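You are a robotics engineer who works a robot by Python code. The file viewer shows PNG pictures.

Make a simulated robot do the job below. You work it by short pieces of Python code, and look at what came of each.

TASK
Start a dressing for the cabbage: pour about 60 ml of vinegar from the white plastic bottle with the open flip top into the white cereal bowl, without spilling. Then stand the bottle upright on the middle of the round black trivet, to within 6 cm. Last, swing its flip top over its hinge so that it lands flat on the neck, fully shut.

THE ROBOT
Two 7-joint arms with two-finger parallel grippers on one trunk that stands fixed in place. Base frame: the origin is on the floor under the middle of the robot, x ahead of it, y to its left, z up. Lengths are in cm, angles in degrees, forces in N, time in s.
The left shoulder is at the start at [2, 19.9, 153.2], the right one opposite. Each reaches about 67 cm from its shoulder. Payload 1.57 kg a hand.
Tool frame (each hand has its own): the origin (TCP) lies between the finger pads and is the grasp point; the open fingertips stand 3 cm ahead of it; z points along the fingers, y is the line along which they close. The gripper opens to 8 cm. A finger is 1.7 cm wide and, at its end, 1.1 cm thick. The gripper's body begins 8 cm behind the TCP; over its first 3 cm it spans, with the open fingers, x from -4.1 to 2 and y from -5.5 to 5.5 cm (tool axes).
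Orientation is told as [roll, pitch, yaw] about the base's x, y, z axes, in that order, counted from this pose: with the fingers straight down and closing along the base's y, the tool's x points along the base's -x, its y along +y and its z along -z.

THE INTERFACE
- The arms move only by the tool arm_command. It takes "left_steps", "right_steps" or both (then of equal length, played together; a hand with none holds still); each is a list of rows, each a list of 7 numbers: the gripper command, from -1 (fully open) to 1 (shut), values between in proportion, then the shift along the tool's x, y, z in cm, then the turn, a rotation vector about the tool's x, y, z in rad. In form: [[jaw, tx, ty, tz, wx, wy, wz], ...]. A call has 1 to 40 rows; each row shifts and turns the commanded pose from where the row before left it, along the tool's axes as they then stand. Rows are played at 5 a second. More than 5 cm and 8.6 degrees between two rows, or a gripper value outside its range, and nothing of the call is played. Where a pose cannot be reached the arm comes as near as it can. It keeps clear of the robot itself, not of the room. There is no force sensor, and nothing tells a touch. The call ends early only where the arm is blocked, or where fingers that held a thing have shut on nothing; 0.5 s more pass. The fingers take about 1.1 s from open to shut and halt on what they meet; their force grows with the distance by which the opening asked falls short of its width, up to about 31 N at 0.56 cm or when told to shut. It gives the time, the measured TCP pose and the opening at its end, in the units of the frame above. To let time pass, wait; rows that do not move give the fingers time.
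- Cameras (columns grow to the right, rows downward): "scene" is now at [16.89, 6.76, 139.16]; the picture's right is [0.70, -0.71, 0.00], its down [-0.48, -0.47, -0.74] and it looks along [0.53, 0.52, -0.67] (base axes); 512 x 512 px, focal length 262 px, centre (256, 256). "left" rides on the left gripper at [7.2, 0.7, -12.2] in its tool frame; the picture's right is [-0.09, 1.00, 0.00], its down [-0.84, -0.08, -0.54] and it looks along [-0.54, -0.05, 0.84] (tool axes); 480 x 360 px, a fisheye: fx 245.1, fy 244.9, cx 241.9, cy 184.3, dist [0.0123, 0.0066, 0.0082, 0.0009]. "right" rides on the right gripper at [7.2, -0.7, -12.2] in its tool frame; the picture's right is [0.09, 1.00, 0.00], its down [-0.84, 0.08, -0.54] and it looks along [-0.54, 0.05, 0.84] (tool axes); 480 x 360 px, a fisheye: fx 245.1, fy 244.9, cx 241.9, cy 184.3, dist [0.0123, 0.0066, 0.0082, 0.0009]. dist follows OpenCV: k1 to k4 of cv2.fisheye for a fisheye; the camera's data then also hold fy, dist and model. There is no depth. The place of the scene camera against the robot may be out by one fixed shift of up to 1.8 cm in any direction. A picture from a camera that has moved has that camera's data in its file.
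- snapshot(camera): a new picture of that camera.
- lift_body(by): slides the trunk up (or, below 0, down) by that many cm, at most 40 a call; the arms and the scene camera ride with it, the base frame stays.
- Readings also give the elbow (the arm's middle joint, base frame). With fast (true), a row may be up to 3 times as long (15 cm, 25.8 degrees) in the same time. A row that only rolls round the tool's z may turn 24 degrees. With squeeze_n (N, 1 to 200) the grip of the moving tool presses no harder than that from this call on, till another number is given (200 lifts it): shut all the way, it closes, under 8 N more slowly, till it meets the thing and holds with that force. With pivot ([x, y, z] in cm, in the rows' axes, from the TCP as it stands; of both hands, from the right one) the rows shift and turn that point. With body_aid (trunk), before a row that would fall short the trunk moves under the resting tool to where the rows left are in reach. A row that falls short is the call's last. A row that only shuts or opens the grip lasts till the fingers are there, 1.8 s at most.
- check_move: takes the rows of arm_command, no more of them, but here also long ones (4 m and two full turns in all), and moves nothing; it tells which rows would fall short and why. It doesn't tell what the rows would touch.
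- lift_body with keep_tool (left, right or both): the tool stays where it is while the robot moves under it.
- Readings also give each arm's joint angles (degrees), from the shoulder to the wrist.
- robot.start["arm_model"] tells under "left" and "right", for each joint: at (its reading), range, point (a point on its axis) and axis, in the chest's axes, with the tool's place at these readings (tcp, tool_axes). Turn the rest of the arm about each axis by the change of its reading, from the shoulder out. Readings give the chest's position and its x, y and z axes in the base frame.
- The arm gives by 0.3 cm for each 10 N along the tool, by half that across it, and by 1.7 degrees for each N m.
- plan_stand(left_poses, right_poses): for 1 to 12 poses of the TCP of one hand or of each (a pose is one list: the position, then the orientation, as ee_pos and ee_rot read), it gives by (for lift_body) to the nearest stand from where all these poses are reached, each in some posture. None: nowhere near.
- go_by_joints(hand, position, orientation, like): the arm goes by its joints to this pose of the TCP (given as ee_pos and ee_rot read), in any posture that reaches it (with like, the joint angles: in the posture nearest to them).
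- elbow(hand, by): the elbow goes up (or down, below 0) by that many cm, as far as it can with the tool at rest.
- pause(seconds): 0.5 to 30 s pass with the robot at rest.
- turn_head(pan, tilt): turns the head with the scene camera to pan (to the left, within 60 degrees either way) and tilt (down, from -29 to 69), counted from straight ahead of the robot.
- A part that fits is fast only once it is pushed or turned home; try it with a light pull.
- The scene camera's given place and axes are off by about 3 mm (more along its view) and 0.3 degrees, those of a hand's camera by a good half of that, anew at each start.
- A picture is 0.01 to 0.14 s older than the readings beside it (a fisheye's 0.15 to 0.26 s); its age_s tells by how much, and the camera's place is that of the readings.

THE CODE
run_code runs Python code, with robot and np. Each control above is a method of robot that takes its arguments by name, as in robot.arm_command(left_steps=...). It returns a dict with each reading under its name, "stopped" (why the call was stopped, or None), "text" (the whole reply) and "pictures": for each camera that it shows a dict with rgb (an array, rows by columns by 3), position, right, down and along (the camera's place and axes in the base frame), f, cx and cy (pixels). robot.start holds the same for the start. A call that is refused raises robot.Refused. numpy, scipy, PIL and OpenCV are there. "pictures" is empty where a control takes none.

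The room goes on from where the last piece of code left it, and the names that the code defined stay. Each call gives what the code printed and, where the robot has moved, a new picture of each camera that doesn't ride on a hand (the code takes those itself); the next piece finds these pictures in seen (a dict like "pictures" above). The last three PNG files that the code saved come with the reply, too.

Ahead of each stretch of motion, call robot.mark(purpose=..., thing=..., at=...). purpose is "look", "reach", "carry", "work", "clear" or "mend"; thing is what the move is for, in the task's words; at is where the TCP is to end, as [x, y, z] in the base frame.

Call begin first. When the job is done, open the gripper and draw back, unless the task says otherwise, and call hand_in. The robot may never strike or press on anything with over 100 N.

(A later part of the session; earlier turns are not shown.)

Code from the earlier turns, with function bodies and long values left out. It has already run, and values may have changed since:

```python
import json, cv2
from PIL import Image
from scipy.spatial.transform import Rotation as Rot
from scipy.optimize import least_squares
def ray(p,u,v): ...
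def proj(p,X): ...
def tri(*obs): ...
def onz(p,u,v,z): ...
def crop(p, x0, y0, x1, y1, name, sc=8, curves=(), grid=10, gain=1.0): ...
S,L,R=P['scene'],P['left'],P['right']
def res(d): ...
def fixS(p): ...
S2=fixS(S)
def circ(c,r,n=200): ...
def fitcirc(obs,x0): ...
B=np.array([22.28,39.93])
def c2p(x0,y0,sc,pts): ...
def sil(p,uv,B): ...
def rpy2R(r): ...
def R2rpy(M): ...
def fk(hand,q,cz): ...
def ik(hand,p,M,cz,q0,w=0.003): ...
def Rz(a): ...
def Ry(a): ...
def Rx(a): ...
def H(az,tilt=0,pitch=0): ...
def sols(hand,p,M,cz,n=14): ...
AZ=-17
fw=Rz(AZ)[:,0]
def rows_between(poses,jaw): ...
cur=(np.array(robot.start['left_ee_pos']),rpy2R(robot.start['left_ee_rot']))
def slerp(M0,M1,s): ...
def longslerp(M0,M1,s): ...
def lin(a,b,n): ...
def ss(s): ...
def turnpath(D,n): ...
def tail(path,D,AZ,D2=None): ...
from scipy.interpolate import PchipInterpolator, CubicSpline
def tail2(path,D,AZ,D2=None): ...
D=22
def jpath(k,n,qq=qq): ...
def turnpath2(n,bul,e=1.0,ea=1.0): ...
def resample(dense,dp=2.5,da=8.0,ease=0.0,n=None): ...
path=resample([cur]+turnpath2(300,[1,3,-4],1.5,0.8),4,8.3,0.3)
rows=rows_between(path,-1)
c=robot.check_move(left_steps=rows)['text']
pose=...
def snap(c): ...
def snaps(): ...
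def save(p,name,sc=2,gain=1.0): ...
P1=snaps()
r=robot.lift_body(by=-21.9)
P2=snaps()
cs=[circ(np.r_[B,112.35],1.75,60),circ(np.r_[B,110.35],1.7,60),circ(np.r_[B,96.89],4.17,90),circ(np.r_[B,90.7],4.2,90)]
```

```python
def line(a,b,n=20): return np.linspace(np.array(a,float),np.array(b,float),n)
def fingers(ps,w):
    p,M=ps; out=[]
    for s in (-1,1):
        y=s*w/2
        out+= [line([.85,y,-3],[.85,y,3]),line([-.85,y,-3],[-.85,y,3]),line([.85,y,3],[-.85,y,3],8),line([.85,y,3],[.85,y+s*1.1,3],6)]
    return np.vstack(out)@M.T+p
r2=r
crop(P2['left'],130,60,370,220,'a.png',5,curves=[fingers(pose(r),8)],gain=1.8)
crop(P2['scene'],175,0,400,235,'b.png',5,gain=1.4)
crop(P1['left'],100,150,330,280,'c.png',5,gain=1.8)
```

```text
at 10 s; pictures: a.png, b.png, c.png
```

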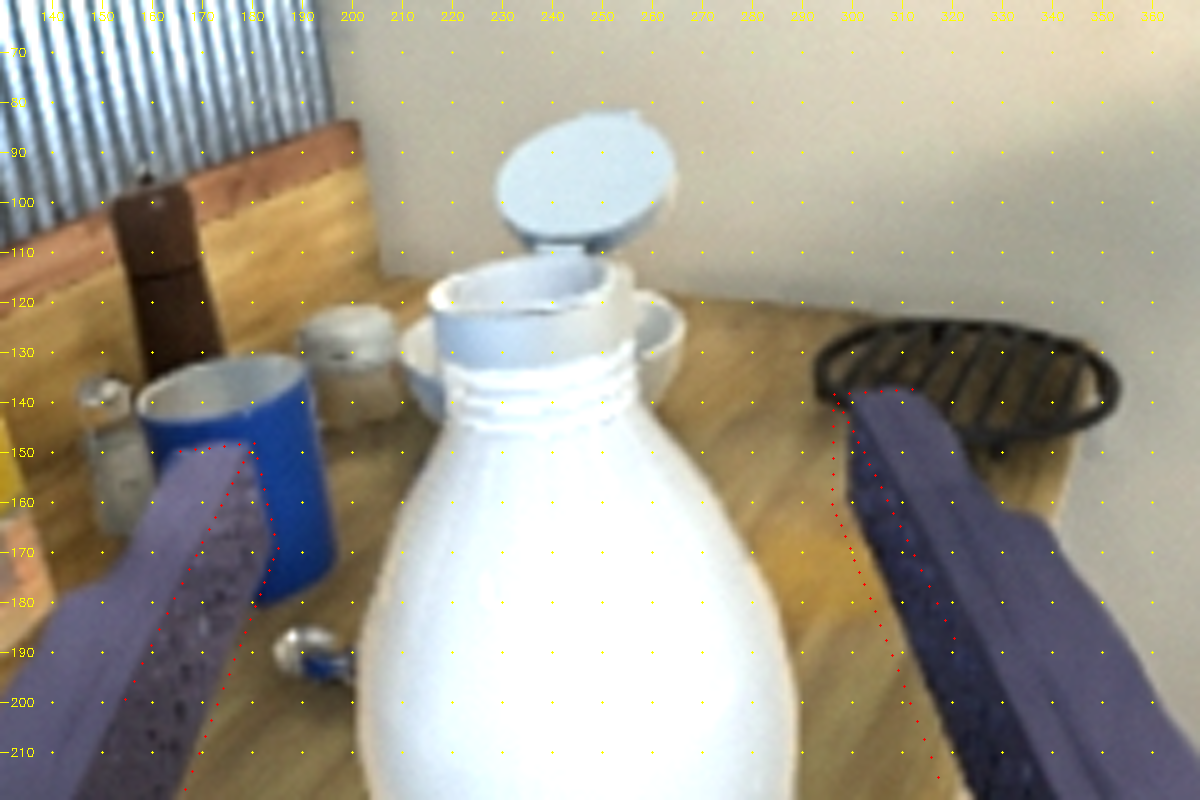

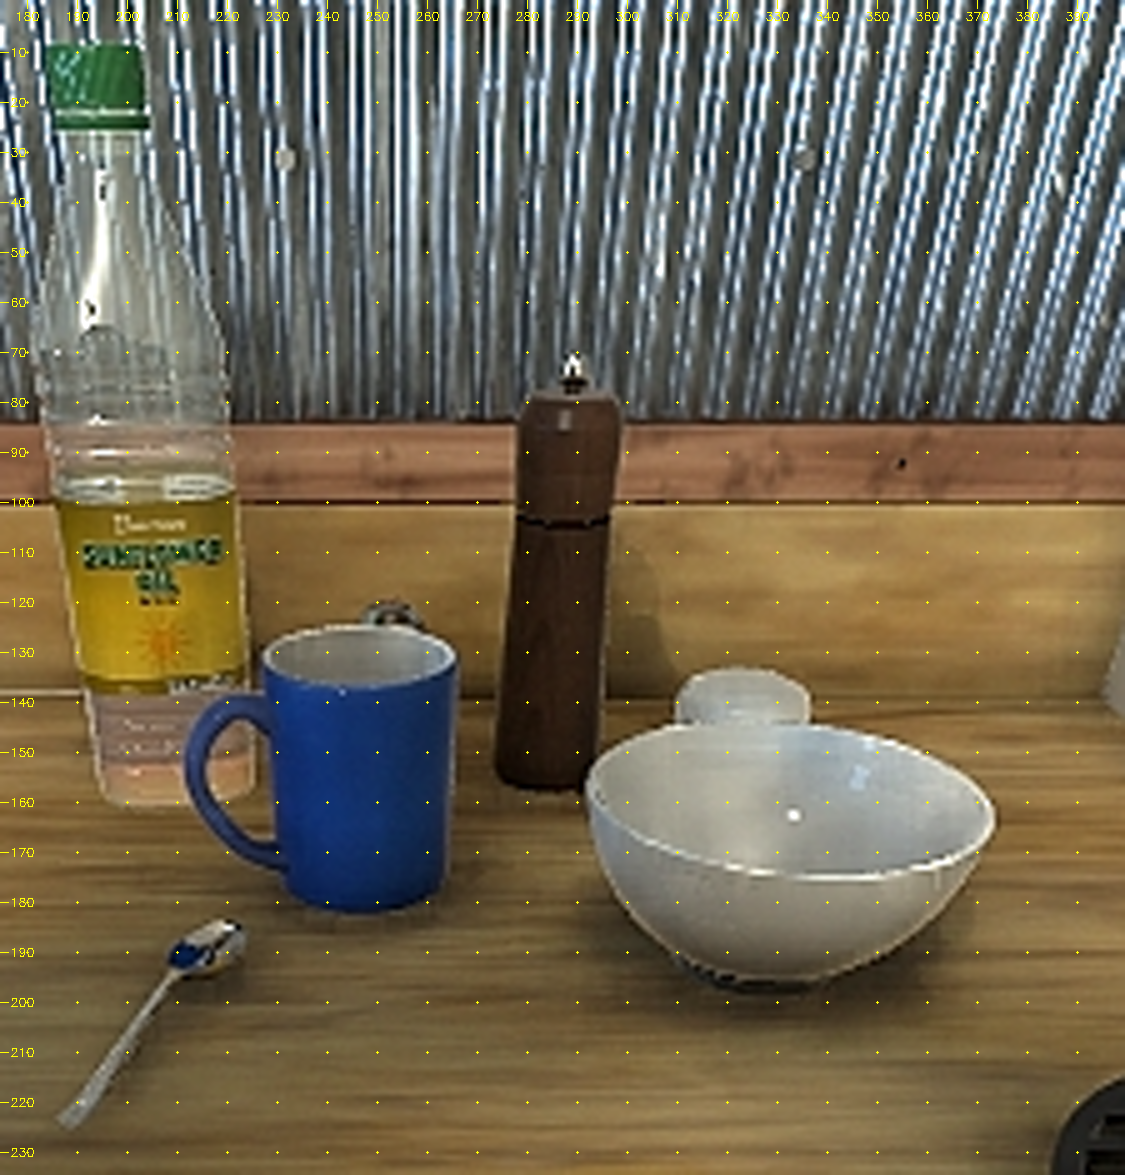

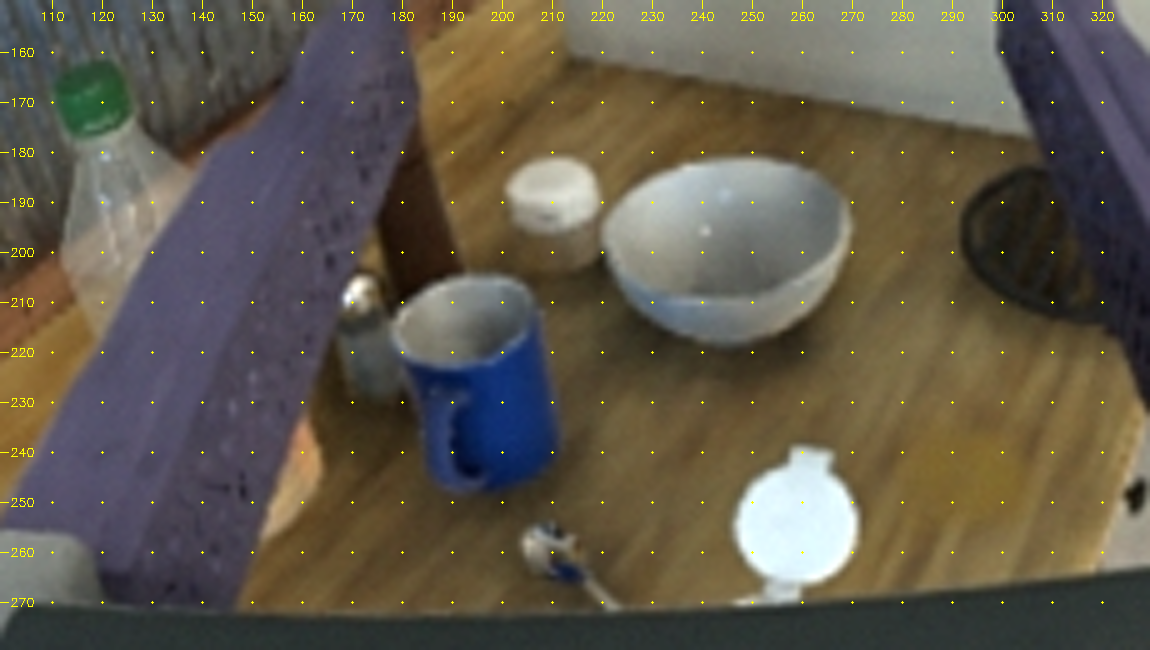

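```python
def adj(p,x):
    q=dict(p); A=np.array([p['right'],p['down'],p['along']]).T
    q['position']=np.array(p['position'])+A@x[:3]; A=A@Rot.from_rotvec(np.radians(x[3:6])).as_matrix()
    q['right'],q['down'],q['along']=A.T; return q
V={'S0':S2,'L0':L,'R0':R,'L1':P1['left'],'L2':P2['left'],'S2':P2['scene'],'R2':P2['right']}
obsP={
'lid':{'S0':(137.8,255.3),'L0':(224.3,81.3),'R0':(444.6,109.6),'L1':(258.8,254.3),'L2':(246.3,94.5)},
'spoon_end':{'S0':(204.5,303),'L0':(241.5,104.7),'R0':(381,118.7),'S2':(187.3,224.7),'R2':(431.3,157.5)},
'spoon_bowl':{'S0':(224.5,266.7),'L0':(264.2,142),'R0':(384.7,158),'S2':(216,189.2),'L1':(210.3,260),'R2':(428.2,203.8)},
'mug':{'S0':(248.2,221),'L0':(274,190.5),'R0':(388.7,204.3),'S2':(246.5,130.5),'L1':(192.6,213.7),'L2':(174,137)},
'pepper':{'S0':(282,170.5),'L0':(285,253),'S2':(289.2,73.5),'L2':(158.5,93.8)},
'corner':{'S0':(472.5,361),'R0':(196.5,188.5),'L0':(113,202),'R2':(182.5,243)},
'micro':{'S0':(78,207),'L0':(336,67)},
}
obsC={
'neck':([22.3,40,112.6,1.7],{'L0':[(224.4,61),(246,61),(235,50.2),(237,70.8)],'L2':[(215.3,118.8),(254.8,114),(235,111.2),(225,122.6),(238,122.6),(222,114.2)],'S2':[(3.3,91.5),(48.5,87),(30,85.3),(20,93.2),(35,91.5),(15,86.8)],'S0':[(102.3,267),(118,255.6),(110,257.6)],'R0':[(459,93.5),(452,104.7)]}),
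'bowl':([62.4,29.7,97.5,7.6],{'S0':[(283.5,246),(310,228),(345.7,251),(320,267.6),(300,264.8),(335,236),(290,234)],'L0':[(189.5,206),(242,209),(217,227.7),(215,186),(199,222.7),(235,222)],'R0':[(302.7,215),(316,232.5)],'S2':[(291.7,157),(373.6,163),(330,144),(340,175.8),(310,171.6),(360,151),(305,146.6),(365,172)],'L1':[(220,197),(270,193.5),(248,181),(240,209.2)]}),
'level':([22.3,40,96.9,4.17],{'S0':c2p(85,235,8,[(520,566),(600,578),(430,585),(340,640),(410,870),(500,853),(600,790),(660,705)]),'R0':c2p(370,45,10,[(234,330),(260,235),(320,180),(255,440),(430,485),(490,410)]),'S2':c2p(0,110,6,[(650,606),(560,620),(450,665),(750,628),(778,698),(694,777),(627,806),(510,832)])}),
}
nP=list(obsP);nC=list(obsC)
x0=np.r_[np.zeros(18),np.concatenate([tri(*[(V[v],*uv) for v,uv in obsP[k].items()])[0] for k in nP]),np.concatenate([obsC[k][0] for k in nC])]
def f(x):
    cam={'S':x[:6],'L':x[6:12],'R':x[12:18]};W={k:adj(v,cam[k[0]]) for k,v in V.items()};out=[]
    for i,k in enumerate(nP):
        for v,uv in obsP[k].items(): out+=list((proj(W[v],x[18+3*i:21+3*i])[0]-uv)/0.6)
    b=18+3*len(nP)
    for i,k in enumerate(nC):
        c=x[b+4*i:b+4*i+4]
        for v,uvs in obsC[k][1].items():
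            pc=proj(W[v],circ(c[:3],c[3],240))
            for uv in uvs:
                j=np.argmin(((pc[:-1]/2+pc[1:]/2-uv)**2).sum(1));t=pc[j+1]-pc[j];d=uv-pc[j]
                out.append((t[0]*d[1]-t[1]*d[0])/np.linalg.norm(t)/0.5)
    out+=list(x[:3]/1.0)+list(x[3:6]/0.3)+list(x[6:9]/0.12)+list(x[9:12]/0.2)+list(x[12:15]/0.18)+list(x[15:18]/0.2)
    return np.array(out)
o=least_squares(f,x0,loss='soft_l1');x=o.x
print(np.sqrt(np.mean(o.fun**2)),x[:18].reshape(3,6).round(2))
for i,k in enumerate(nP): print(k,x[18+3*i:21+3*i].round(2))
b=18+3*len(nP)
for i,k in enumerate(nC): print(k,x[b+4*i:b+4*i+4].round(2))
CAM={'scene':x[:6].copy(),'left':x[6:12].copy(),'right':x[12:18].copy()}
W={k:adj(v,CAM[{'S':'scene','L':'left','R':'right'}[k[0]]]) for k,v in V.items()}
NECK=x[b:b+4].copy();BOWL=x[b+4:b+8].copy();LEV=x[b+8:b+12].copy()
print(o.fun.round(1))
```

```text
0.7900316202271668 [[-0.28 -0.21  0.37  0.09  0.19  0.04]
 [ 0.01  0.05  0.02 -0.16  0.24 -0.13]
 [ 0.04  0.2  -0.09 -0.42  0.15 -0.18]]
lid [ 25.5   38.07 113.62]
spoon_end [35.35 39.95 91.16]
spoon_bowl [46.   45.16 91.83]
mug [ 56.15  46.51 100.38]
pepper [ 71.53  48.66 108.43]
corner [63.25 -7.73 90.1 ]
micro [ 23.82  55.58 114.86]
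neck [ 22.53  40.05 112.56   1.7 ]
bowl [62.79 30.03 97.55  7.6 ]
level [22.55 40.15 97.02  4.13]
[-0.1 -1.  -0.1 -0.4 -0.2 -0.2  2.5 -0.5 -0.6  0.6 -0.7  0.7 -0.  -0.1 -0.2  1.  -0.3 -0.5 -0.8  0.  -0.  -0.2  0.1  0.2  0.3 -0.4 -0.4 -0.2  0.5  0.8 -0.9
  0.7  0.2 -0.2 -0.6  0.5  0.4 -0.2 -0.4  1.1  0.8 -0.4 -1.4 -0.2  0.5 -0.2 -0.4 -0.6 -0.1  0.2 -0.8 -0.5 -0.5  2.6 -0.1  1.3  0.2 -0.8 -0.   4.   0.  -0.
  0.  -0.   0.  -0.2  0.3 -0.6 -0.3 -0.8 -0.1 -0.9  0.2 -0.5  0.6  0.3  0.7  0.9  0.5  1.1 -0.9  0.1  0.1  0.4  1.5  0.1 -0.3 -0.5 -0.3  2.2 -1.7 -1.3 -0.1
  0.2  0.2  0.6  1.2  0.1 -0.2  0.6 -0.2  0.4  0.6 -0.5  0.7 -0.3 -0.7 -0.5  0.8 -0.1  0.7 -2.1 -0.5 -0.1  0.3  1.8  0.2 -0.5 -0.7  0.9  0.5  0.9 -0.2  1.1
  0.3 -0.5  0.2 -0.1 -0.3 -1.   0.1 -0.2 -0.6 -0.1 -0.3 -0.2  0.4  0.3  0.6  0.1  0.1  0.4  0.1 -0.8  1.2 -0.6  0.2  1.1 -0.5 -2.1  0.7 -0.9]
at 10 s; pictures: none, as the robot has not moved
```

```python
B=np.array([22.53,40.1])
def snap(c):
    p=robot.snapshot(camera=c)['pictures'][c]
    return adj(fixS(p) if c=='scene' else p,CAM[c])
def rect(p,O,ex,ez,xr,zr,sc,name=None,gain=1.4,off=0,curves=(),grid=1):
    xs=np.arange(xr[0],xr[1],1/sc);zs=np.arange(zr[1],zr[0],-1/sc)
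    X,Z=np.meshgrid(xs,zs);pts=np.array(O)+X.reshape(-1,1)*np.array(ex)+Z.reshape(-1,1)*np.array(ez)
    uv=proj(p,pts).astype(np.float32).reshape(*X.shape,2)
    im=cv2.remap(p['rgb'].astype(np.float32),uv[...,0],uv[...,1],cv2.INTER_CUBIC)
    raw=im.copy()
    im=np.ascontiguousarray(np.clip((im-off)*gain,0,255).astype(np.uint8))
    px=lambda a,b:(int(round((a-xr[0])*sc)),int(round((zr[1]-b)*sc)))
    if grid:
        for a in range(int(np.ceil(xr[0])),int(xr[1])+1,grid):
            cv2.putText(im,str(a),(px(a,0)[0]-5,12),0,0.4,(255,255,0),1)
            for b in range(int(np.ceil(zr[0])),int(zr[1])+1,grid): cv2.circle(im,px(a,b),1,(255,0,0),-1)
        for b in range(int(np.ceil(zr[0])),int(zr[1])+1,grid): cv2.putText(im,str(b),(2,px(0,b)[1]+4),0,0.4,(255,255,0),1)
    for c in curves:
        for a,b in c: cv2.circle(im,px(a,b),1,(0,255,0),-1)
    if name: Image.fromarray(im).save(name)
    return raw
def side(p,c):
    d=np.r_[c[:2]-p['position'][:2],0];d/=np.linalg.norm(d);return np.cross(d,[0,0,1])
rect(W['S2'],np.r_[B,0],side(W['S2'],B),[0,0,1],(-6,7),(86,116),38,'a.png')
rect(W['L2'],np.r_[B,0],side(W['L2'],B),[0,0,1],(-6,7),(90,117),40,'b.png')
ld=np.array([25.5-22.53,38.07-40.08,0]);ld/=np.linalg.norm(ld);print(np.degrees(np.arctan2(ld[1],ld[0])))
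rect(W['S2'],np.r_[B,0],ld,[0,0,1],(-3,7),(108,116),100,'c.png')
```

```text
-34.0888716157166
at 10 s; pictures: a.png, b.png, c.png
```

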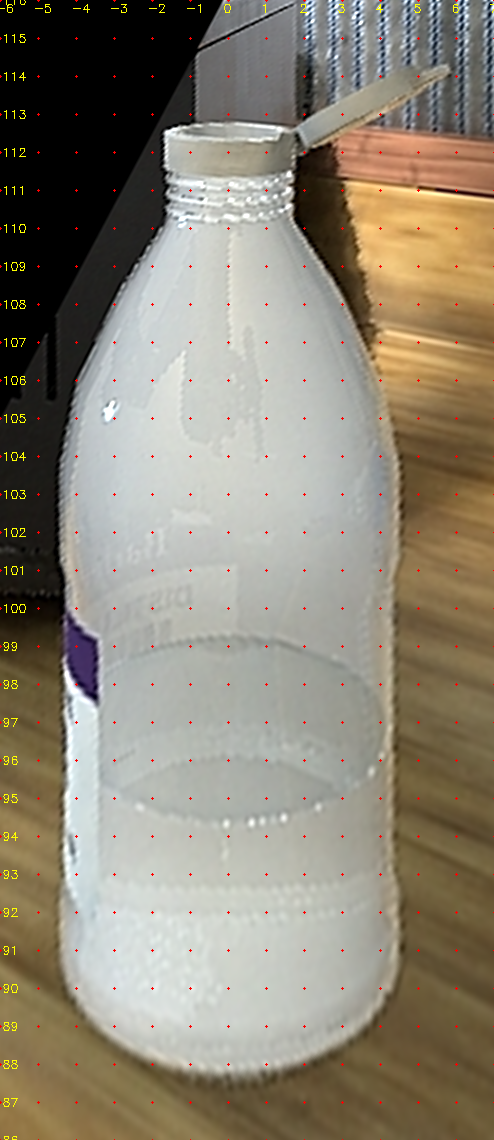

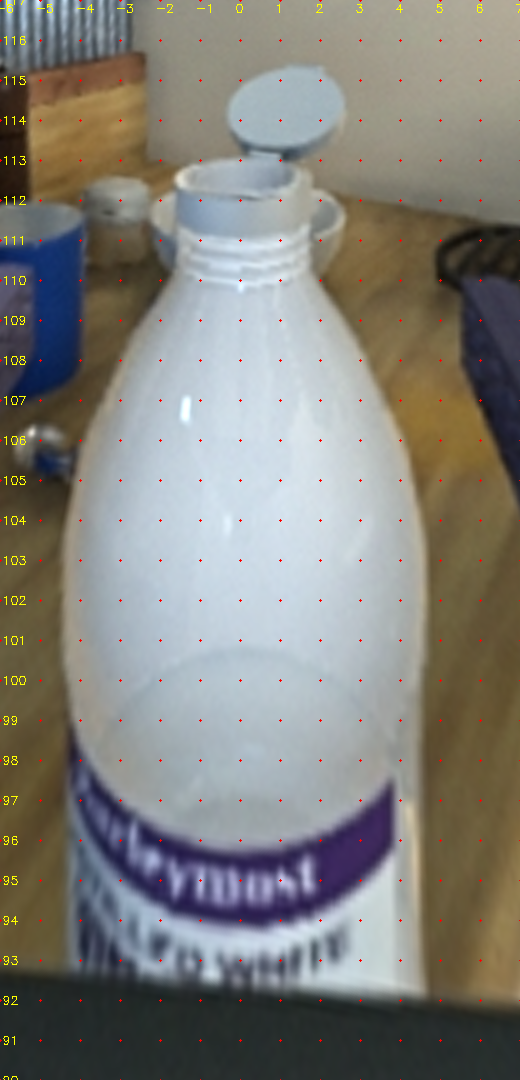

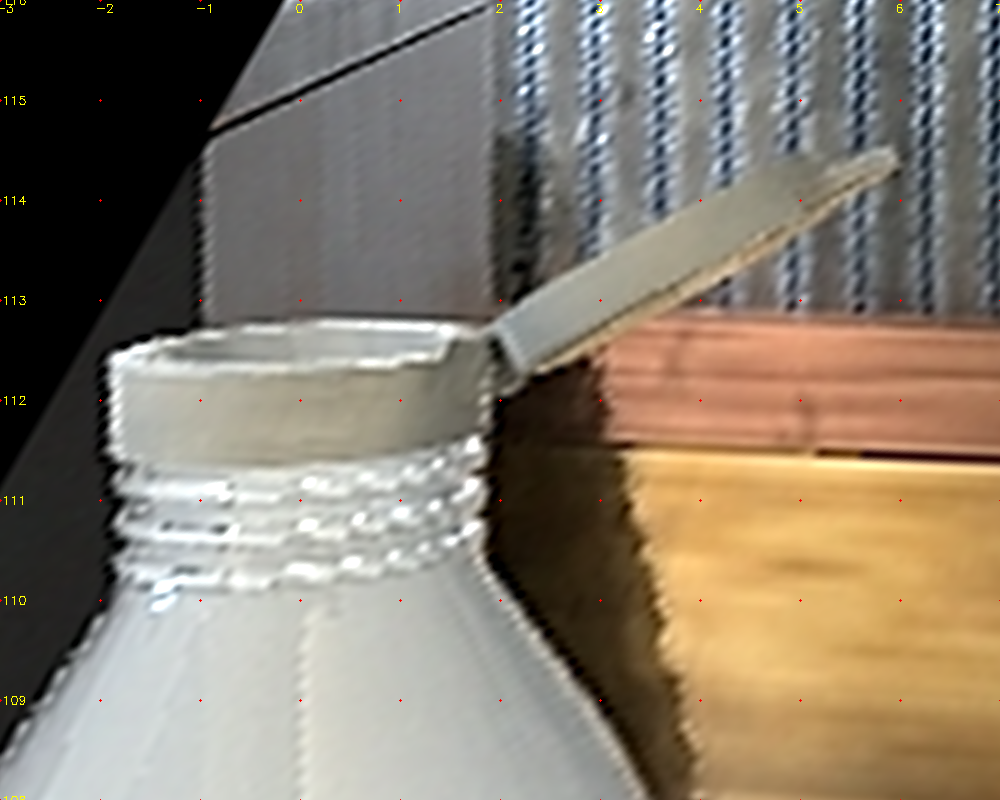

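```python
AZ=-18; fw=Rz(AZ)[:,0]; OFF=1.2
G=np.r_[B,111.42]-OFF*fw
def go(path,jaw,hand='left',check=True,**kw):
    global r
    rows=rows_between(path,jaw)
    if check:
        c=robot.check_move(**{hand+'_steps':rows})['text']
        if not c.startswith('every'): print(c); raise RuntimeError(c)
    r=robot.arm_command(**{hand+'_steps':rows},**kw)
    p,M=pose(r,hand)
    print('t',r['time_s'],'stop',r['stopped'],p,'err',(p-path[-1][0]).round(2),np.degrees(Rot.from_matrix(path[-1][1].T@M).as_rotvec()).round(2),'w',r[hand+'_grip_width'],r[hand+'_joint angles'],r[hand+'_elbow'],r['chest position'])
    return r
path=resample([pose(r),(G,H(AZ))],1.2,5,0.8)
go(path,np.linspace(-1,-0.2,len(path))[1:])
P3=snaps()
crop(P3['left'],160,90,320,240,'a.png',6,curves=[circ(np.r_[B,112.56],1.7,60),fingers(pose(r),r['left_grip_width'])],gain=1.5)
crop(P3['scene'],0,50,110,150,'b.png',9,gain=1.4)
```

```text
t 12.2 stop None [ 21.26  40.36 111.5 ] err [-0.13 -0.11  0.08] [-0.1  -0.13 -0.16] w 4.77 [-51.3, 23.1, 52.9, 100.3, -33.0, 59.9, -101.0] [-13.54, 31.32, 117.08] [0.05, 0.1, 131.3]
at 12 s; pictures: scene, a.png, b.png
```

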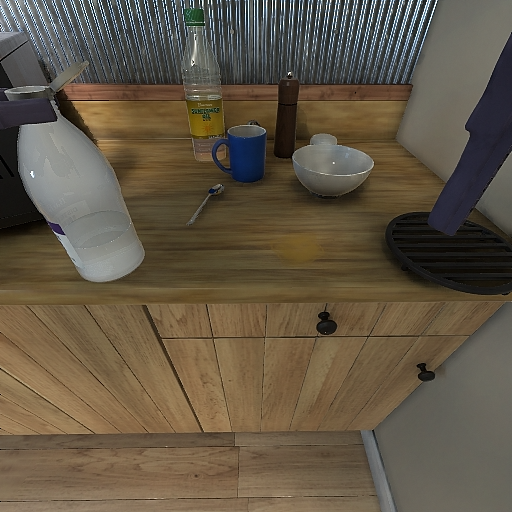

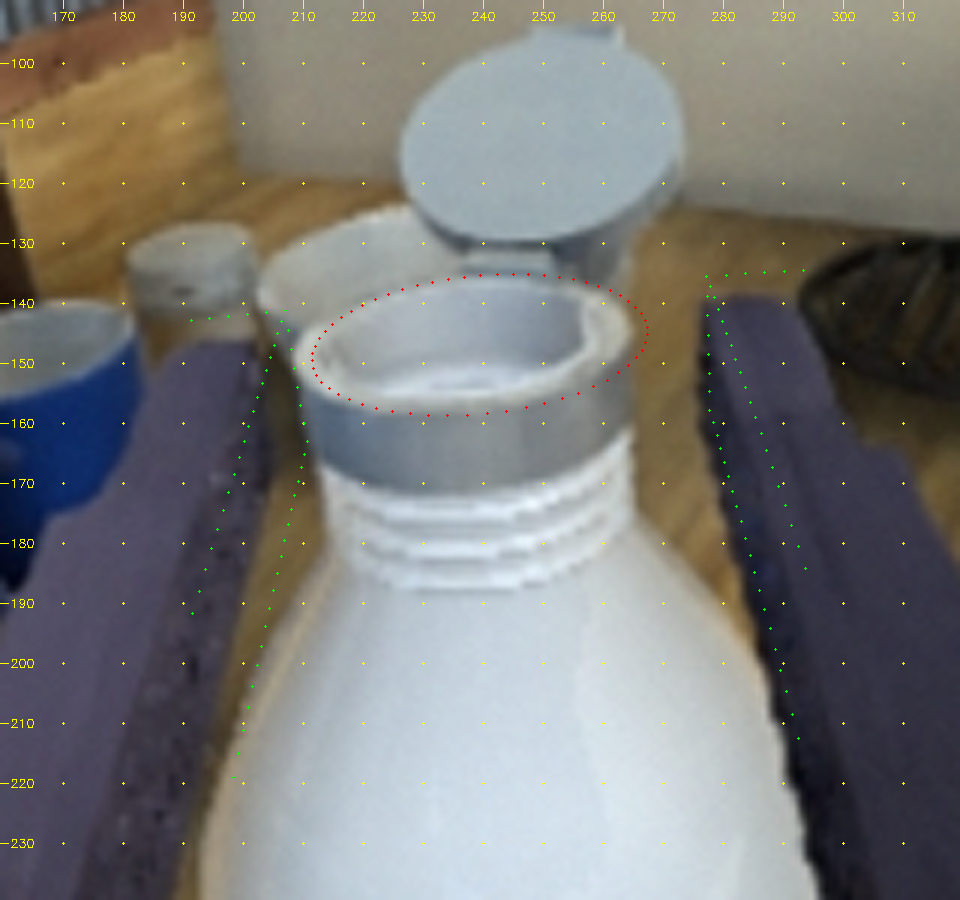

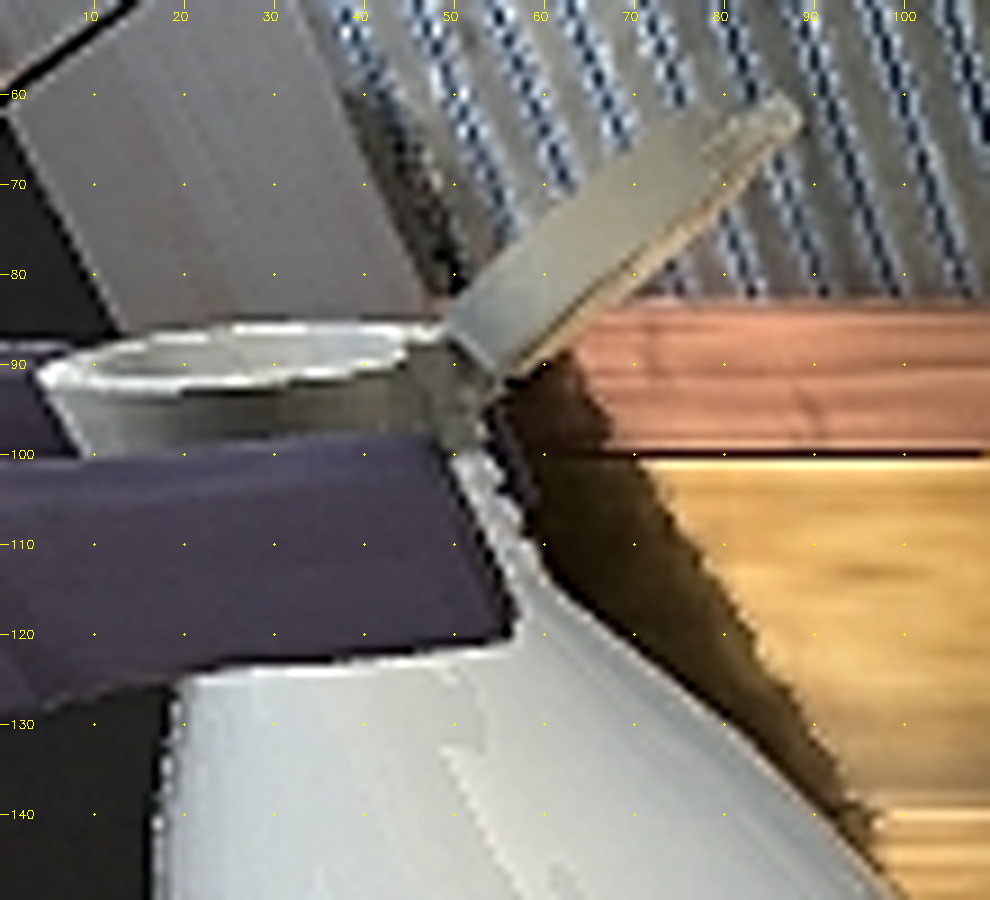

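```python
r=robot.arm_command(left_steps=[[1,0,0,0,0,0,0]]);print(r['left_ee_pos'],r['left_grip_width'],r['stopped'])
P4=snaps(); r4=r
crop(P4['left'],160,90,320,280,'a.png',5,gain=1.5)
crop(P4['scene'],0,50,160,290,'b.png',4,gain=1.4)
```

```text
[21.27, 40.39, 111.52] 3.17 None
at 13 s; pictures: scene, a.png, b.png
```

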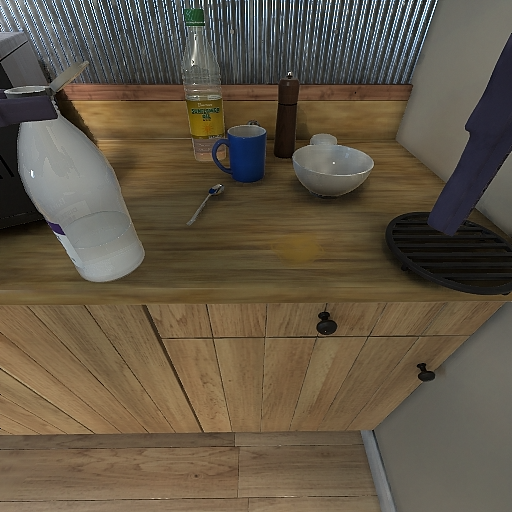

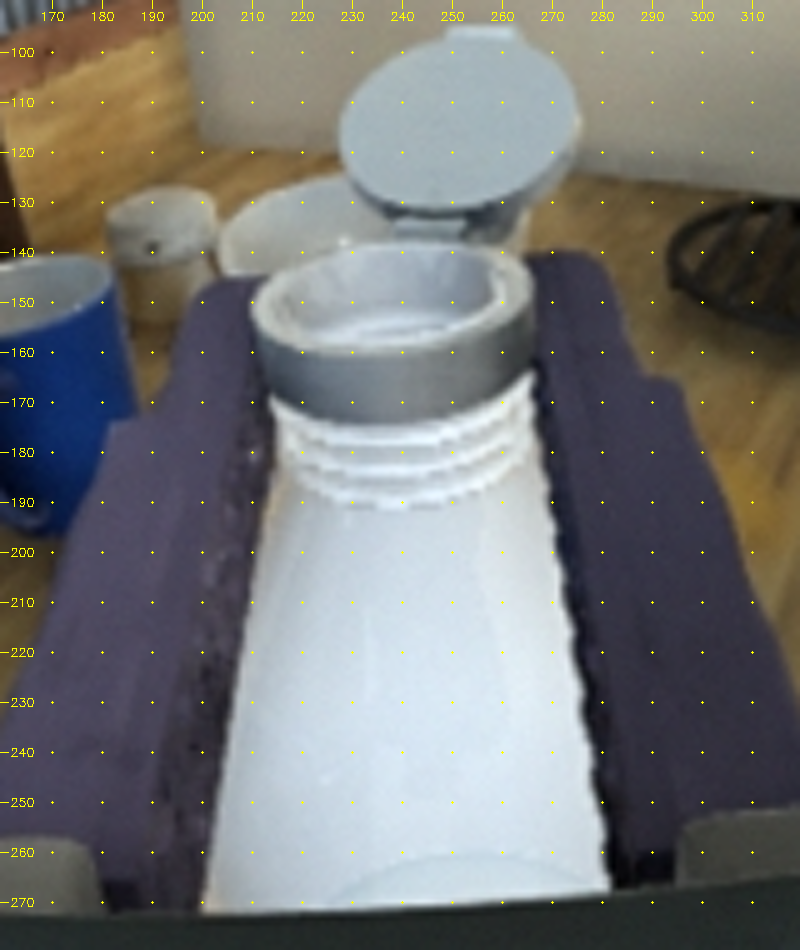

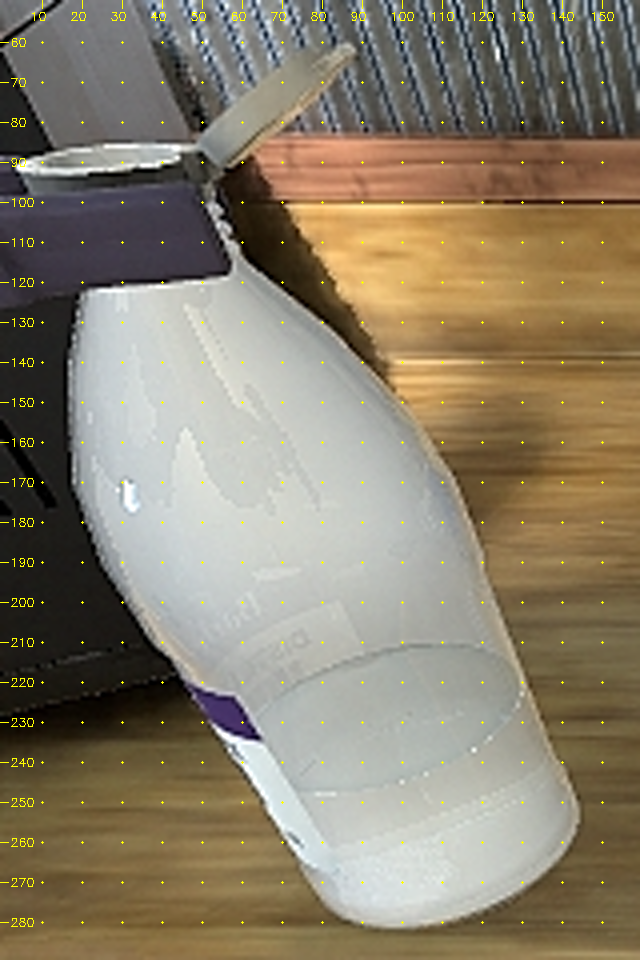

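```python
ZR=112.56; ZC=90.9
prof=np.array([[90.9,3.6],[91.2,4.1],[91.8,4.42],[92.5,4.45],[93.2,4.3],[100.3,4.3],[101,4.35],[102,4.47],[103,4.47],[104,4.42],[105,4.28],[106,4.02],[107,3.62],[108,3.12],[109,2.52],[110,1.87],[110.4,1.68],[112.56,1.7]])
dd=np.linspace(0,ZR-ZC,434)            # depth below the mouth
ro=np.interp(ZR-dd,prof[:,0],prof[:,1]); ri=ro-0.17; ri[dd>ZR-ZC-0.25]=1e-6
def vol(tilt,h):
    # h: height of the liquid plane above the mouth centre
    t=np.radians(tilt); a=np.clip((h+dd*np.cos(t))/max(np.sin(t),1e-6)/ri,-1,1)
    return np.trapezoid(ri**2*(np.pi-np.arccos(a)+a*np.sqrt(1-a*a)),dd) if hasattr(np,'trapezoid') else np.trapz(ri**2*(np.pi-np.arccos(a)+a*np.sqrt(1-a*a)),dd)
V0=vol(0.5,97.02-ZR);print('V0',V0,'full',vol(0.5,0))
print([(t,round(vol(t,-1.45*np.sin(np.radians(t))))) for t in range(78,96)])
MT=np.array([1.04,0,1.2])   # mouth centre in the tool frame
def atmouth(m,M): return (np.array(m,float)-M@MT,M)
BC=BOWL[:3].copy(); BETA=3; pdv=Rz(BETA)[:,1]
MP=np.r_[BC[:2]-2.4*pdv[:2]-0.3*Rz(BETA)[:2,0],103.3]
th=np.linspace(0,2*np.pi,36,endpoint=False)
BP=np.array([[MT[0]-d,q*np.cos(t),MT[2]+q*np.sin(t)] for d,q in zip(dd[::9],ro[::9]) for t in th])
rim=circ(BC,7.6,90)
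def clear(ps,sag=0):
    X=((BP-MT)@Rz(sag).T+MT)@ps[1].T+ps[0]
    return round(X[:,2].min(),1),round(np.sqrt(((X[:,None]-rim[None])**2).sum(2)).min(),1),round(((71-X[:,0]+X[:,1])/1.414).min(),1)
DZ=8.0
def spline(keys,n=200):
    keys=np.array(keys,float);f=PchipInterpolator(keys[:,0],keys[:,1:]);return [atmouth(v[:3],H(*v[3:6])) for v in f(np.linspace(keys[0,0],keys[-1,0],n))]
c0=pose(r);m0=c0[0]+c0[1]@MT
carry=spline([[0,*m0,AZ,0,0],[1,m0[0]+.3,m0[1],116,AZ,0,0],[3.5,36,37.5,119.5,-6,0,0],[6.5,48,30,120.5,0,8,0],[9.5,56.5,22.5,120,BETA,45,4]])
print([clear(p) for p in carry[::20]])
print('after lowering',clear((carry[-1][0]-[0,0,DZ],carry[-1][1])))
tiltp=spline([[0,56.5,22.5,120-DZ,BETA,45,4],[1,60.5,25.3,108.3,BETA,63,6],[2,MP[0],MP[1],104.6,BETA,80,8]])
print([clear(p) for p in tiltp[::20]],clear(tiltp[-1]),clear(tiltp[-1],5),clear(tiltp[-1],-5),clear(atmouth(MP,H(BETA,86,8))))
full=resample(carry,5,12)+[(p+[0,0,DZ],M) for p,M in resample(tiltp+[atmouth(MP,H(BETA,86,8)),atmouth(MP,H(BETA,100,8))],5,10)[1:]]
print(len(full),robot.check_move(left_steps=rows_between(full,1))['text'])
cR=pose(r,'right'); WAIT=(np.array([44,-7,107+DZ]),rpy2R([0,-50,41]))
LID0=(np.array([61.2,1.5,113+DZ]),rpy2R([0,-85,32]))
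print(robot.check_move(right_steps=rows_between([cR]+lin(cR,WAIT,6)+lin(WAIT,LID0,6)+[(LID0[0]+[-1,2,5],LID0[1]),(LID0[0]+[-3,5,3],LID0[1])],-1))['text'])
```

```text
V0 318.53692554524537 full 937.1690231226544
[(78, 630), (79, 600), (80, 569), (81, 537), (82, 506), (83, 473), (84, 441), (85, 409), (86, 377), (87, 345), (88, 313), (89, 282), (90, 252), (91, 222), (92, 193), (93, 166), (94, 139), (95, 115)]
[(np.float64(90.9), np.float64(29.7), np.float64(58.2)), (np.float64(94.3), np.float64(29.4), np.float64(58.0)), (np.float64(96.1), np.float64(26.0), np.float64(55.4)), (np.float64(97.4), np.float64(19.6), np.float64(50.1)), (np.float64(98.1), np.float64(14.3), np.float64(45.4)), (np.float64(98.4), np.float64(9.8), np.float64(40.6)), (np.float64(98.6), np.float64(6.0), np.float64(35.3)), (np.float64(98.6), np.float64(3.4), np.float64(30.1)), (np.float64(98.7), np.float64(3.4), np.float64(24.3)), (np.float64(99.8), np.float64(7.0), np.float64(18.0))]
after lowering (np.float64(94.1), np.float64(6.7), np.float64(12.1))
[(np.float64(94.1), np.float64(6.7), np.float64(12.1)), (np.float64(94.2), np.float64(6.1), np.float64(11.2)), (np.float64(94.3), np.float64(5.6), np.float64(10.5)), (np.float64(94.5), np.float64(5.1), np.float64(9.8)), (np.float64(94.7), np.float64(4.6), np.float64(9.2)), (np.float64(95.0), np.float64(4.1), np.float64(8.7)), (np.float64(95.3), np.float64(3.7), np.float64(8.3)), (np.float64(95.6), np.float64(3.3), np.float64(8.0)), (np.float64(96.0), np.float64(2.8), np.float64(7.7)), (np.float64(96.3), np.float64(2.4), np.float64(7.5))] (np.float64(96.7), np.float64(2.0), np.float64(7.4)) (np.float64(95.0), np.float64(1.4), np.float64(7.8)) (np.float64(98.4), np.float64(2.7), np.float64(7.1)) (np.float64(97.5), np.float64(1.6), np.float64(7.1))
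17 every row is in reach
every row is in reach
at 13 s; pictures: scene
```

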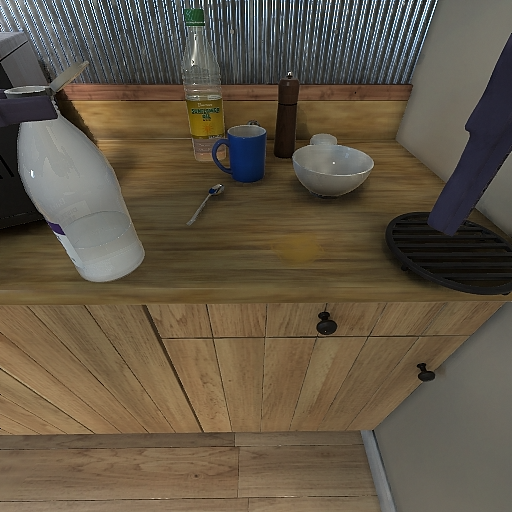

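```python
def clear(ps,sag=0):
    X=((BP-MT)@Rz(sag).T+MT)@ps[1].T+ps[0]
    return tuple(round(float(a),1) for a in (X[:,2].min(),np.sqrt(((X[:,None]-rim[None])**2).sum(2)).min(),((71-X[:,0]+X[:,1])/1.414).min()))
carry=spline([[0,*m0,AZ,0,0],[1,m0[0]+.3,m0[1],116,AZ,0,0],[3.5,35,37.5,120.5,-7,0,0],[6.5,47,30,123,0,5,0],[9.2,54.5,22,123.5,BETA,25,2]])
carry[0]=c0
print([clear(p) for p in carry[::20]],clear((carry[-1][0]-[0,0,DZ],carry[-1][1])))
KT=[[0,54.5,22,123.5-DZ,BETA,25,2],[1,58.2,23.5,112.5,BETA,45,4],[2,61,25.5,108.4,BETA,63,6],[3,MP[0],MP[1],104.6,BETA,80,8]]
tiltp=spline(KT);print([clear(p) for p in tiltp[::20]])
full=resample(carry,4,12)+[(p+[0,0,DZ],M) for p,M in resample(tiltp+[atmouth(MP,H(BETA,86,8)),atmouth(MP,H(BETA,100,8))],5,10)[1:]]
c1=robot.check_move(left_steps=rows_between(full,1))['text']
pl=resample(carry,2,5,0.8,n=32); pr_=resample([cR]+lin(cR,WAIT,50),2,5,0.8,n=32)
c2=robot.check_move(left_steps=rows_between(pl,1),right_steps=rows_between(pr_,-1))['text'];print(c1,c2)
if c1.startswith('every') and c2.startswith('every'):
    robot.mark(purpose='carry',thing='white plastic bottle',at=(pl[-1][0]-[0,0,DZ]).tolist())
    r=robot.arm_command(left_steps=rows_between(pl,1),right_steps=rows_between(pr_,-1));print(r['text'])
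    P5=snaps();r5=r
    crop(P5['left'],160,90,320,280,'a.png',5,gain=1.5); save(P5['right'],'b.png')
```

```text
[(90.9, 29.8, 58.2), (94.2, 29.4, 58.0), (96.3, 26.6, 55.8), (97.9, 21.0, 51.1), (99.1, 16.0, 46.7), (100.1, 12.0, 42.3), (100.8, 8.4, 37.4), (101.1, 6.0, 32.7), (101.3, 5.1, 27.7), (101.7, 6.0, 22.3)] (94.4, 5.8, 16.9)
[(94.4, 5.8, 16.9), (94.3, 6.1, 15.1), (94.4, 6.2, 13.4), (94.6, 6.0, 12.0), (94.7, 5.7, 10.8), (94.8, 5.1, 9.8), (94.9, 4.4, 8.9), (95.2, 3.8, 8.3), (95.6, 3.2, 7.8), (96.1, 2.6, 7.5)]
every row is in reach every row is in reach
time_s: 20.2
left_ee_pos: [53.38, 21.57, 122.47]
left_ee_rot: [84.9, 65.0, -91.8]
left_grip_width: 3.16
left_joint angles: [35.8, 37.3, -35.7, 107.6, -14.3, -50.5, -96.2]
left_elbow: [15.36, 33.4, 116.43]
right_ee_pos: [43.98, -7.08, 114.89]
right_ee_rot: [0.0, -50.0, 41.0]
right_grip_width: 8.01
right_joint angles: [75.8, 48.1, -79.0, 112.0, 58.8, -48.2, 29.8]
right_elbow: [19.67, -36.07, 127.21]
left joints allow a turn about the tool's z of: [130.0, -160.0]
right joints allow a turn about the tool's z of: [200.0, -130.0]
trunk travel left (down, up): [-68.8, 55.2]
chest position: [0.02, 0.09, 131.37]
chest axes: [[1.0, 0.0, -0.0004], [0.0, 1.0, -0.0001], [0.0004, 0.0001, 1.0]]
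head pan, tilt: [44.4, 42.4]
at 20 s; pictures: scene, a.png, b.png
```

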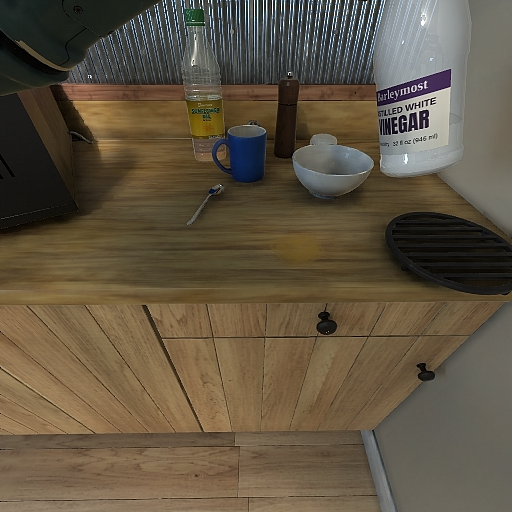

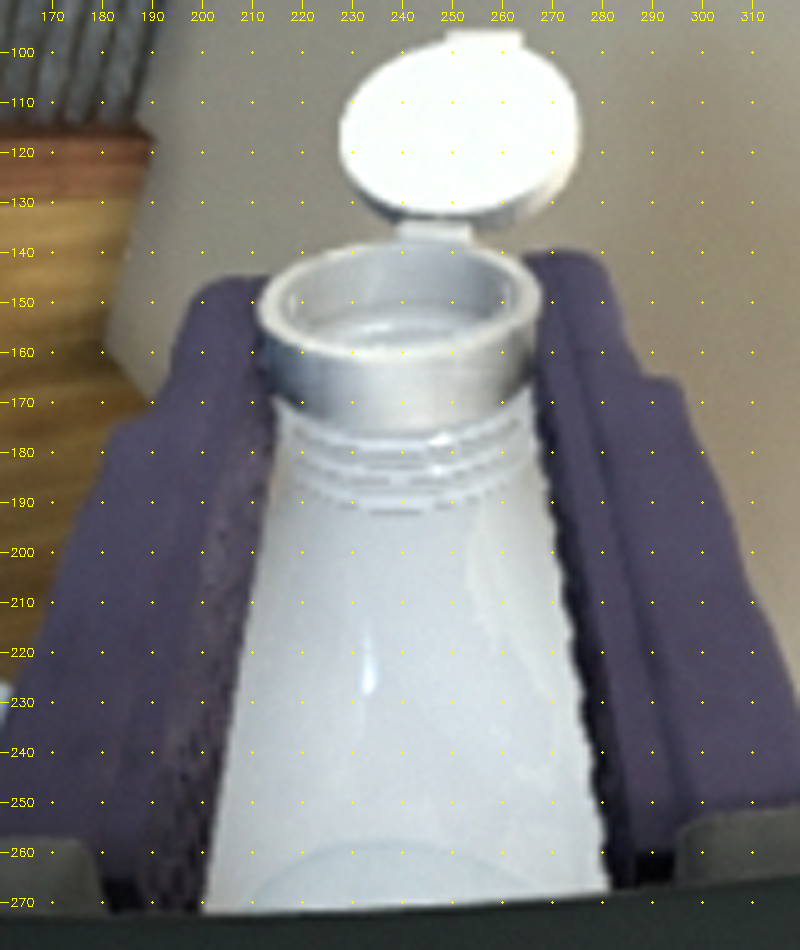

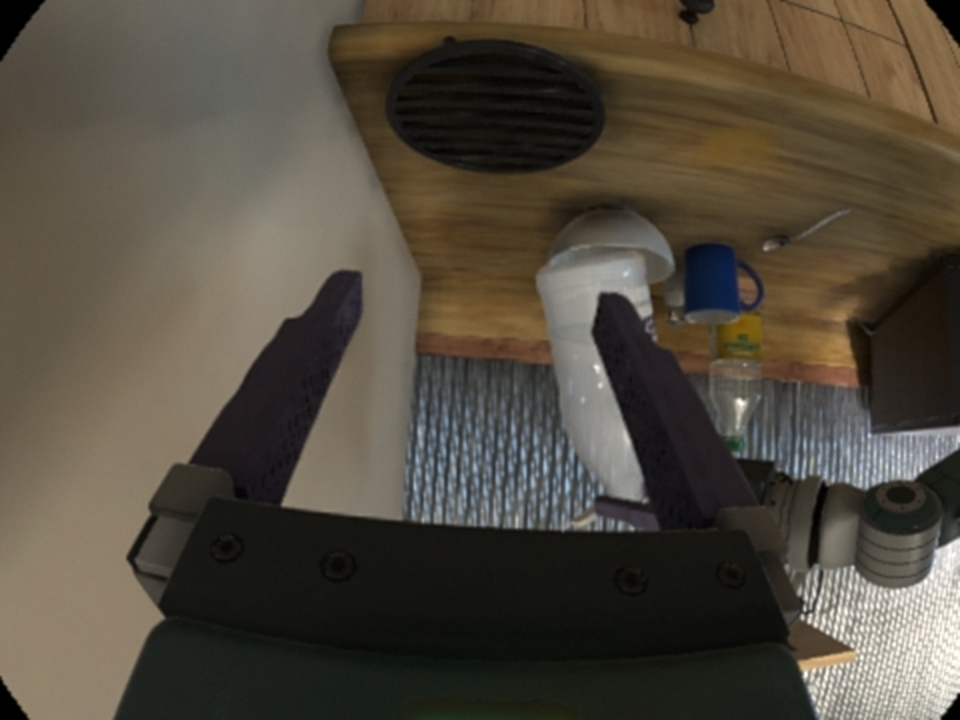

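```python
def bpose(ps,sag=0,side_=0,d=(0,0,0)):
    # returns mouth centre and unit axis (bottom -> mouth)
    c=np.array([0,0,MT[2]]); Q=Rz(sag)@Ry(side_)
    return ps[0]+ps[1]@(c+Q@(MT-c)+d), ps[1]@Q[:,0]
def outline(p,m,ax,step=6):
    o=p['position'];out=[];dr=np.gradient(np.convolve(np.pad(ro,5,'edge'),np.ones(11)/11,'valid'),dd)
    v=o-m;h=v@ax;u=v-h*ax;Lh=np.linalg.norm(u);u/=Lh;w=np.cross(ax,u)
    for d,q,s in zip(dd[::step],ro[::step],dr[::step]):
        c=(q-s*(h+d))/Lh
        if abs(c)<1:
            for sg in(-1,1): out.append(m-d*ax+q*(c*u+sg*np.sqrt(1-c*c)*w))
    for d,q in((0,1.7),(dd[-1],3.6)):
        out+=[m-d*ax+q*(np.cos(t)*u+np.sin(t)*w) for t in th]
    return np.array(out)
crop(P5['scene'],350,0,500,190,'a.png',6,curves=[outline(P5['scene'],*bpose(pose(r)))],gain=1.4)
crop(P5['right'],250,95,350,270,'b.png',6,curves=[outline(P5['right'],*bpose(pose(r)))],gain=1.4)
save(P5['left'],'c.png')
```

```text
at 20 s; pictures: a.png, b.png, c.png
```

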